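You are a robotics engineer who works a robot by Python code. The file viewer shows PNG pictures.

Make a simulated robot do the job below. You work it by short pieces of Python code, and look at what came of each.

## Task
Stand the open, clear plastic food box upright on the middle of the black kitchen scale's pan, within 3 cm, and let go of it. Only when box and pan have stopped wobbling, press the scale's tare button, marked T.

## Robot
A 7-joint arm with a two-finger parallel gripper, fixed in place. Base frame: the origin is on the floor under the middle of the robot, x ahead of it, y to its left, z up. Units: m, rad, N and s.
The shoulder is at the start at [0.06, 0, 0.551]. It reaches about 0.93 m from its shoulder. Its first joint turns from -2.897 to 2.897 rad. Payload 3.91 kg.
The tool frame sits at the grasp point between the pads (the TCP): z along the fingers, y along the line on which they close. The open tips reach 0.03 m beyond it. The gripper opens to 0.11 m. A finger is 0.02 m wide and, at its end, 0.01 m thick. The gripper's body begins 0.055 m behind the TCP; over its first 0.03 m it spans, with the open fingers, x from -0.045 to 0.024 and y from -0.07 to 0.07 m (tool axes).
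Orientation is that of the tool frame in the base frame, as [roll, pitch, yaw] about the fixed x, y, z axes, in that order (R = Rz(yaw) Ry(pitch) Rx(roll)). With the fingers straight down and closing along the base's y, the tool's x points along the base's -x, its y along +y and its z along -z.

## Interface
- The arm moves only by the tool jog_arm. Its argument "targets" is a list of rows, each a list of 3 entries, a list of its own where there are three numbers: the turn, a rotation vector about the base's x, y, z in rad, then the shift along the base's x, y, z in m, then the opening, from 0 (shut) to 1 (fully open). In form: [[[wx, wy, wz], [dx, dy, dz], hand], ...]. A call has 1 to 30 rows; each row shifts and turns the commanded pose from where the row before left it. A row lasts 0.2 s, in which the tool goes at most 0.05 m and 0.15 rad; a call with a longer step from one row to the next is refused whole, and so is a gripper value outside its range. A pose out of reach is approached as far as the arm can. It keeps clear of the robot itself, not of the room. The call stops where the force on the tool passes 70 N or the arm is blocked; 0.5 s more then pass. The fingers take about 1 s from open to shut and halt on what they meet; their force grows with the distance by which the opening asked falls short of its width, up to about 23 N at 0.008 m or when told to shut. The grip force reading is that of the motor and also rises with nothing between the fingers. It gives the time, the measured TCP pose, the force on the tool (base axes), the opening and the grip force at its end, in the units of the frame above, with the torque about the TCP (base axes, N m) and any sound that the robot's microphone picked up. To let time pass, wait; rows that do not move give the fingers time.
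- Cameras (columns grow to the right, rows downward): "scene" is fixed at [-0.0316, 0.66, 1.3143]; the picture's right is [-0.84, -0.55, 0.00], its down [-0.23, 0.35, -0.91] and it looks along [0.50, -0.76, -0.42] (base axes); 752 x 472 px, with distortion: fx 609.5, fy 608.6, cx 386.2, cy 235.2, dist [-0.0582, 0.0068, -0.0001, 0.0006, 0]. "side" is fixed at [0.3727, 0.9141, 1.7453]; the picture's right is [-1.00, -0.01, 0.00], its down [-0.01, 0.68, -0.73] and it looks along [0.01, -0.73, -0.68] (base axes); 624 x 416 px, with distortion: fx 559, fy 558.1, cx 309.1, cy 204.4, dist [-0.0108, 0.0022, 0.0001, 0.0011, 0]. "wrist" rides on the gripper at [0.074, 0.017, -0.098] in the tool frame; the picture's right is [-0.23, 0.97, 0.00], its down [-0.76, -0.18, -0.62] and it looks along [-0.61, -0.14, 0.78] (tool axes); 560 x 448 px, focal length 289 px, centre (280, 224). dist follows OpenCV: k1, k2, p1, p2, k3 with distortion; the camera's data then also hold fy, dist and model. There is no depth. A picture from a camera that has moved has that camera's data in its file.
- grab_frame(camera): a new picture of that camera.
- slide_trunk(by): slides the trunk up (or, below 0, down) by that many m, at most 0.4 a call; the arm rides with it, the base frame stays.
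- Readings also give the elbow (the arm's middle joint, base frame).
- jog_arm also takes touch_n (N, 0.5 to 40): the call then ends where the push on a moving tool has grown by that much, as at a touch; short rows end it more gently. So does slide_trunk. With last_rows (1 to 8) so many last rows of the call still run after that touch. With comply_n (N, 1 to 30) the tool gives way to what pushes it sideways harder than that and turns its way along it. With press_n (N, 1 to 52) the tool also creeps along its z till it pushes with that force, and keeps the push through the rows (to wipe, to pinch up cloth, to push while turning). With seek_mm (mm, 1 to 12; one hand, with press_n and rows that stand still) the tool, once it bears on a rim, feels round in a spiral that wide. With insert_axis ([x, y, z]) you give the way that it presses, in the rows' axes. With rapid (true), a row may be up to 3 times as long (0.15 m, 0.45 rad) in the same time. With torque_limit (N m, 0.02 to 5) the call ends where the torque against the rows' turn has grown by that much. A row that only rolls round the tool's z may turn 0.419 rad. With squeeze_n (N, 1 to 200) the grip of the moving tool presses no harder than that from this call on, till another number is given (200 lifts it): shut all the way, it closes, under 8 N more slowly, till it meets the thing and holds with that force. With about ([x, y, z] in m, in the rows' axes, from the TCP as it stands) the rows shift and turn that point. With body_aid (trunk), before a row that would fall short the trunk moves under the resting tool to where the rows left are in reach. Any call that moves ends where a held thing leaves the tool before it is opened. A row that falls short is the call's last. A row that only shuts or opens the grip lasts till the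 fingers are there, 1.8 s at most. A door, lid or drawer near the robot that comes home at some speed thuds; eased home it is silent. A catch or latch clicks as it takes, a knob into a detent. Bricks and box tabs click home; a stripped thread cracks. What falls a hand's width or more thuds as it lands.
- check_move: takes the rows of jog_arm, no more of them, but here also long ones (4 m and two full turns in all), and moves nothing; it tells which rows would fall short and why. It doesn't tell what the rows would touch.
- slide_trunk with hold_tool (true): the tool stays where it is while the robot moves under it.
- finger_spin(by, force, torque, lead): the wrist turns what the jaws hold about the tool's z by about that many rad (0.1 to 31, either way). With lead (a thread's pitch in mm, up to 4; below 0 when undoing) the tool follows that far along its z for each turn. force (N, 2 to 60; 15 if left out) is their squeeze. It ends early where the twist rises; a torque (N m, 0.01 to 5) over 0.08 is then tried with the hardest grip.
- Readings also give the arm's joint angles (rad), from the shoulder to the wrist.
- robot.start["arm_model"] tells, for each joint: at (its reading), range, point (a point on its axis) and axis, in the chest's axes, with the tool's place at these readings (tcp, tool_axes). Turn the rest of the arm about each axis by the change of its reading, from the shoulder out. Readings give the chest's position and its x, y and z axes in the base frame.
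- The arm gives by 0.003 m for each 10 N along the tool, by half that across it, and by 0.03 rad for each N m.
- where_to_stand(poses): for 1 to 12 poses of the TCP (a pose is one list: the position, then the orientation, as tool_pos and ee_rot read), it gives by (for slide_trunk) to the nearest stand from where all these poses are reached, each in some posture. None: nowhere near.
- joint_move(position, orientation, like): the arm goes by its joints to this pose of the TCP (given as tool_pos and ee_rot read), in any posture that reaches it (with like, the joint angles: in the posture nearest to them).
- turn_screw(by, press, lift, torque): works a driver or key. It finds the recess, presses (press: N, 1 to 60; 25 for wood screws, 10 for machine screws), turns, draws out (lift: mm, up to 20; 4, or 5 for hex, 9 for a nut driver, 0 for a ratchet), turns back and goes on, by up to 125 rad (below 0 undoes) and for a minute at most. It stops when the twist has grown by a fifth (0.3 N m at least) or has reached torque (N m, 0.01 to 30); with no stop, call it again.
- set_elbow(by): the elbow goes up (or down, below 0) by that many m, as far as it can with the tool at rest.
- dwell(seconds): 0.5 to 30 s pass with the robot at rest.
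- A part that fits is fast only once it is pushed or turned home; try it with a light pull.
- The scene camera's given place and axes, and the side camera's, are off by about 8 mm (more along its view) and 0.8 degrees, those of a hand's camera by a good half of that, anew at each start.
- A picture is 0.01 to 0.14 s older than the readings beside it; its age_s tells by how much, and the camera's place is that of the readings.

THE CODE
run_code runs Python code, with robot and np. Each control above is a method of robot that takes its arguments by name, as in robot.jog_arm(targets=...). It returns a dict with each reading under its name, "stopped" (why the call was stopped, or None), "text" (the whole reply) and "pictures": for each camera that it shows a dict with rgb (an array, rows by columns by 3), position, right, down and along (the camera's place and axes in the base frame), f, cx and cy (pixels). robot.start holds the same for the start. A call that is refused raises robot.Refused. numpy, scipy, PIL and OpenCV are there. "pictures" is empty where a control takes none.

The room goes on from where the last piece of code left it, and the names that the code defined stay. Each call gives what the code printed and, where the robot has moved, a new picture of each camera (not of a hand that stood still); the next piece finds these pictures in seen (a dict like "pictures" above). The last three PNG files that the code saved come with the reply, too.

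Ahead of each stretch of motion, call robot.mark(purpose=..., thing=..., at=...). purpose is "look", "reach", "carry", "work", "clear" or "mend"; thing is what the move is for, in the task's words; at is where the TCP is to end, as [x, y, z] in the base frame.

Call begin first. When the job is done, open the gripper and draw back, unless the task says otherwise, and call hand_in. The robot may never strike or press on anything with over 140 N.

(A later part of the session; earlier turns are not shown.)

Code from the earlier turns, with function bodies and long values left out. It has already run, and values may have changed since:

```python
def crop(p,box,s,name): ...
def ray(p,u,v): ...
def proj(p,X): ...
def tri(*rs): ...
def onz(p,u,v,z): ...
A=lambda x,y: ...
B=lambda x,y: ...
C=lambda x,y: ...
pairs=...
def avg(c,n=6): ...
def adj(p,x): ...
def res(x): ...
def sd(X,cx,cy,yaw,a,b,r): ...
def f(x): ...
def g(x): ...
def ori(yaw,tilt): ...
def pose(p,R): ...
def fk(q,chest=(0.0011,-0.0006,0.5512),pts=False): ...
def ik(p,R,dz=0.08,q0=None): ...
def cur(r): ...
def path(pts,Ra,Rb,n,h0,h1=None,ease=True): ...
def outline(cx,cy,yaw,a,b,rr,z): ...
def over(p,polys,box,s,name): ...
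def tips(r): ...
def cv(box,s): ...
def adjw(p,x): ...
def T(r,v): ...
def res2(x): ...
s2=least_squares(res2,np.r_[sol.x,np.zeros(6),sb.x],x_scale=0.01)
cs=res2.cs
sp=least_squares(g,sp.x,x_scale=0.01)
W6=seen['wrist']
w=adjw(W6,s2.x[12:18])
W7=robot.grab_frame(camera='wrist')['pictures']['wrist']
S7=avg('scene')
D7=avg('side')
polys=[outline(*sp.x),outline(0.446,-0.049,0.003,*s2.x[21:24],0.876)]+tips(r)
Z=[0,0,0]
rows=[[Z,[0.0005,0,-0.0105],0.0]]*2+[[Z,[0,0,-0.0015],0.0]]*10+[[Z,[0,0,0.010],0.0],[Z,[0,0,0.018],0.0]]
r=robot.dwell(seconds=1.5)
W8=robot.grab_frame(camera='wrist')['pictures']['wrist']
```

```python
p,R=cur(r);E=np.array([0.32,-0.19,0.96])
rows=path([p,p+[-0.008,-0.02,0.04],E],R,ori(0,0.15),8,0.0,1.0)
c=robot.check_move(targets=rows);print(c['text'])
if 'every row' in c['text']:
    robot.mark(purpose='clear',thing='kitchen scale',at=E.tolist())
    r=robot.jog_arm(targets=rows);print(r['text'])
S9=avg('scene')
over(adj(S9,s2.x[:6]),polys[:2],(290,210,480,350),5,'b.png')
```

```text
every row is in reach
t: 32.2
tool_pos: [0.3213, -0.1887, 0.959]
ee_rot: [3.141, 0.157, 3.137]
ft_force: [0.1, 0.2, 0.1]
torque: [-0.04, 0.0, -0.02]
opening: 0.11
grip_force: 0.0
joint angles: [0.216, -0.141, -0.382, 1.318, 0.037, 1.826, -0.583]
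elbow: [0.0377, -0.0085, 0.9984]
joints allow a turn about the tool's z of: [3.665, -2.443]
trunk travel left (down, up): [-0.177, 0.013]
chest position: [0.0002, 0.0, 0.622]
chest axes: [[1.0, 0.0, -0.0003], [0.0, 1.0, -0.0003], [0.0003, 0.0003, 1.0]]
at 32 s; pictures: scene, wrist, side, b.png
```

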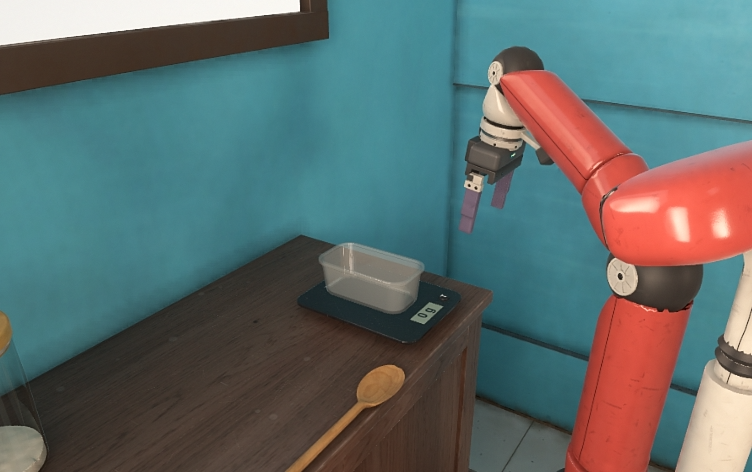

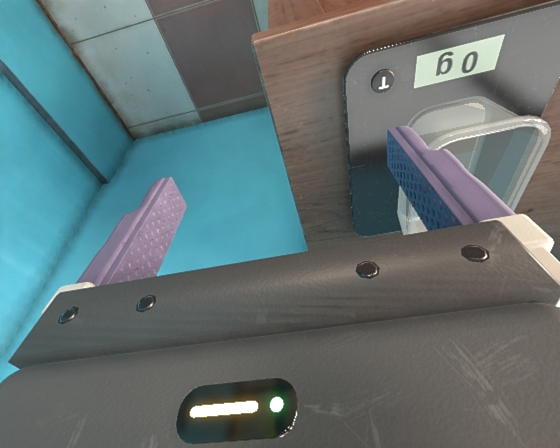

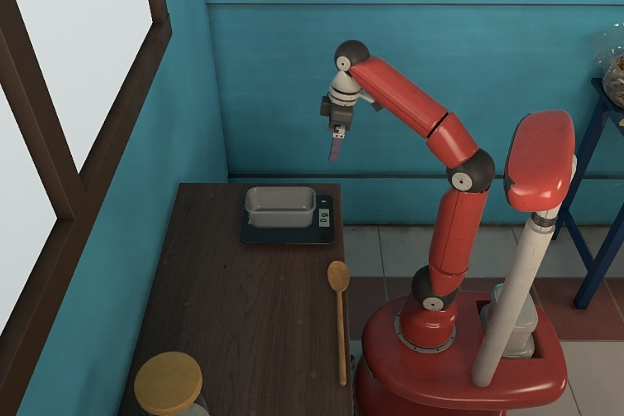

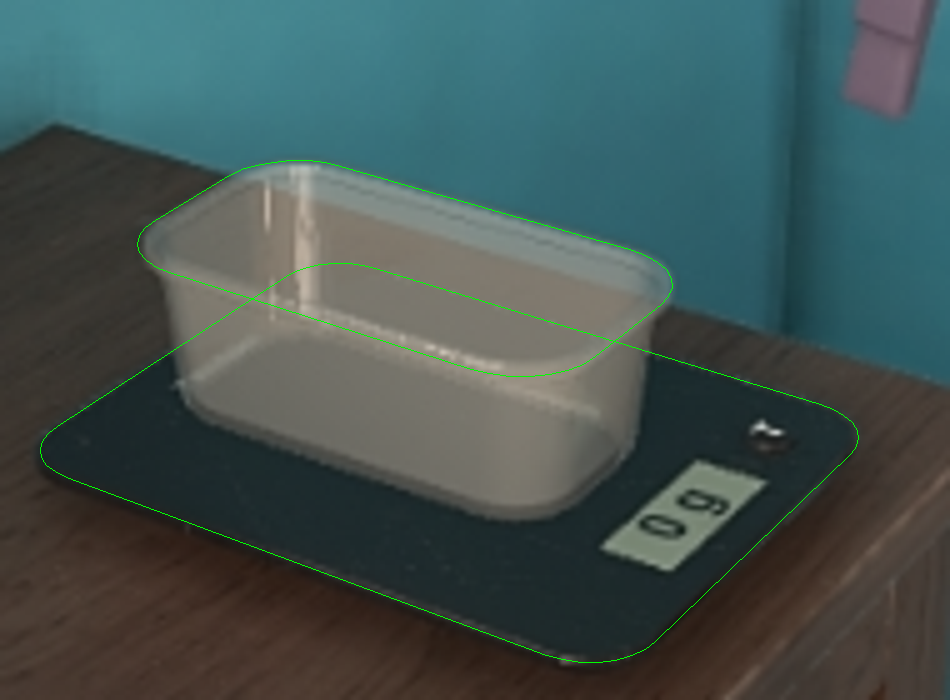

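Request:
hand_in()

```text
Handed in.
```

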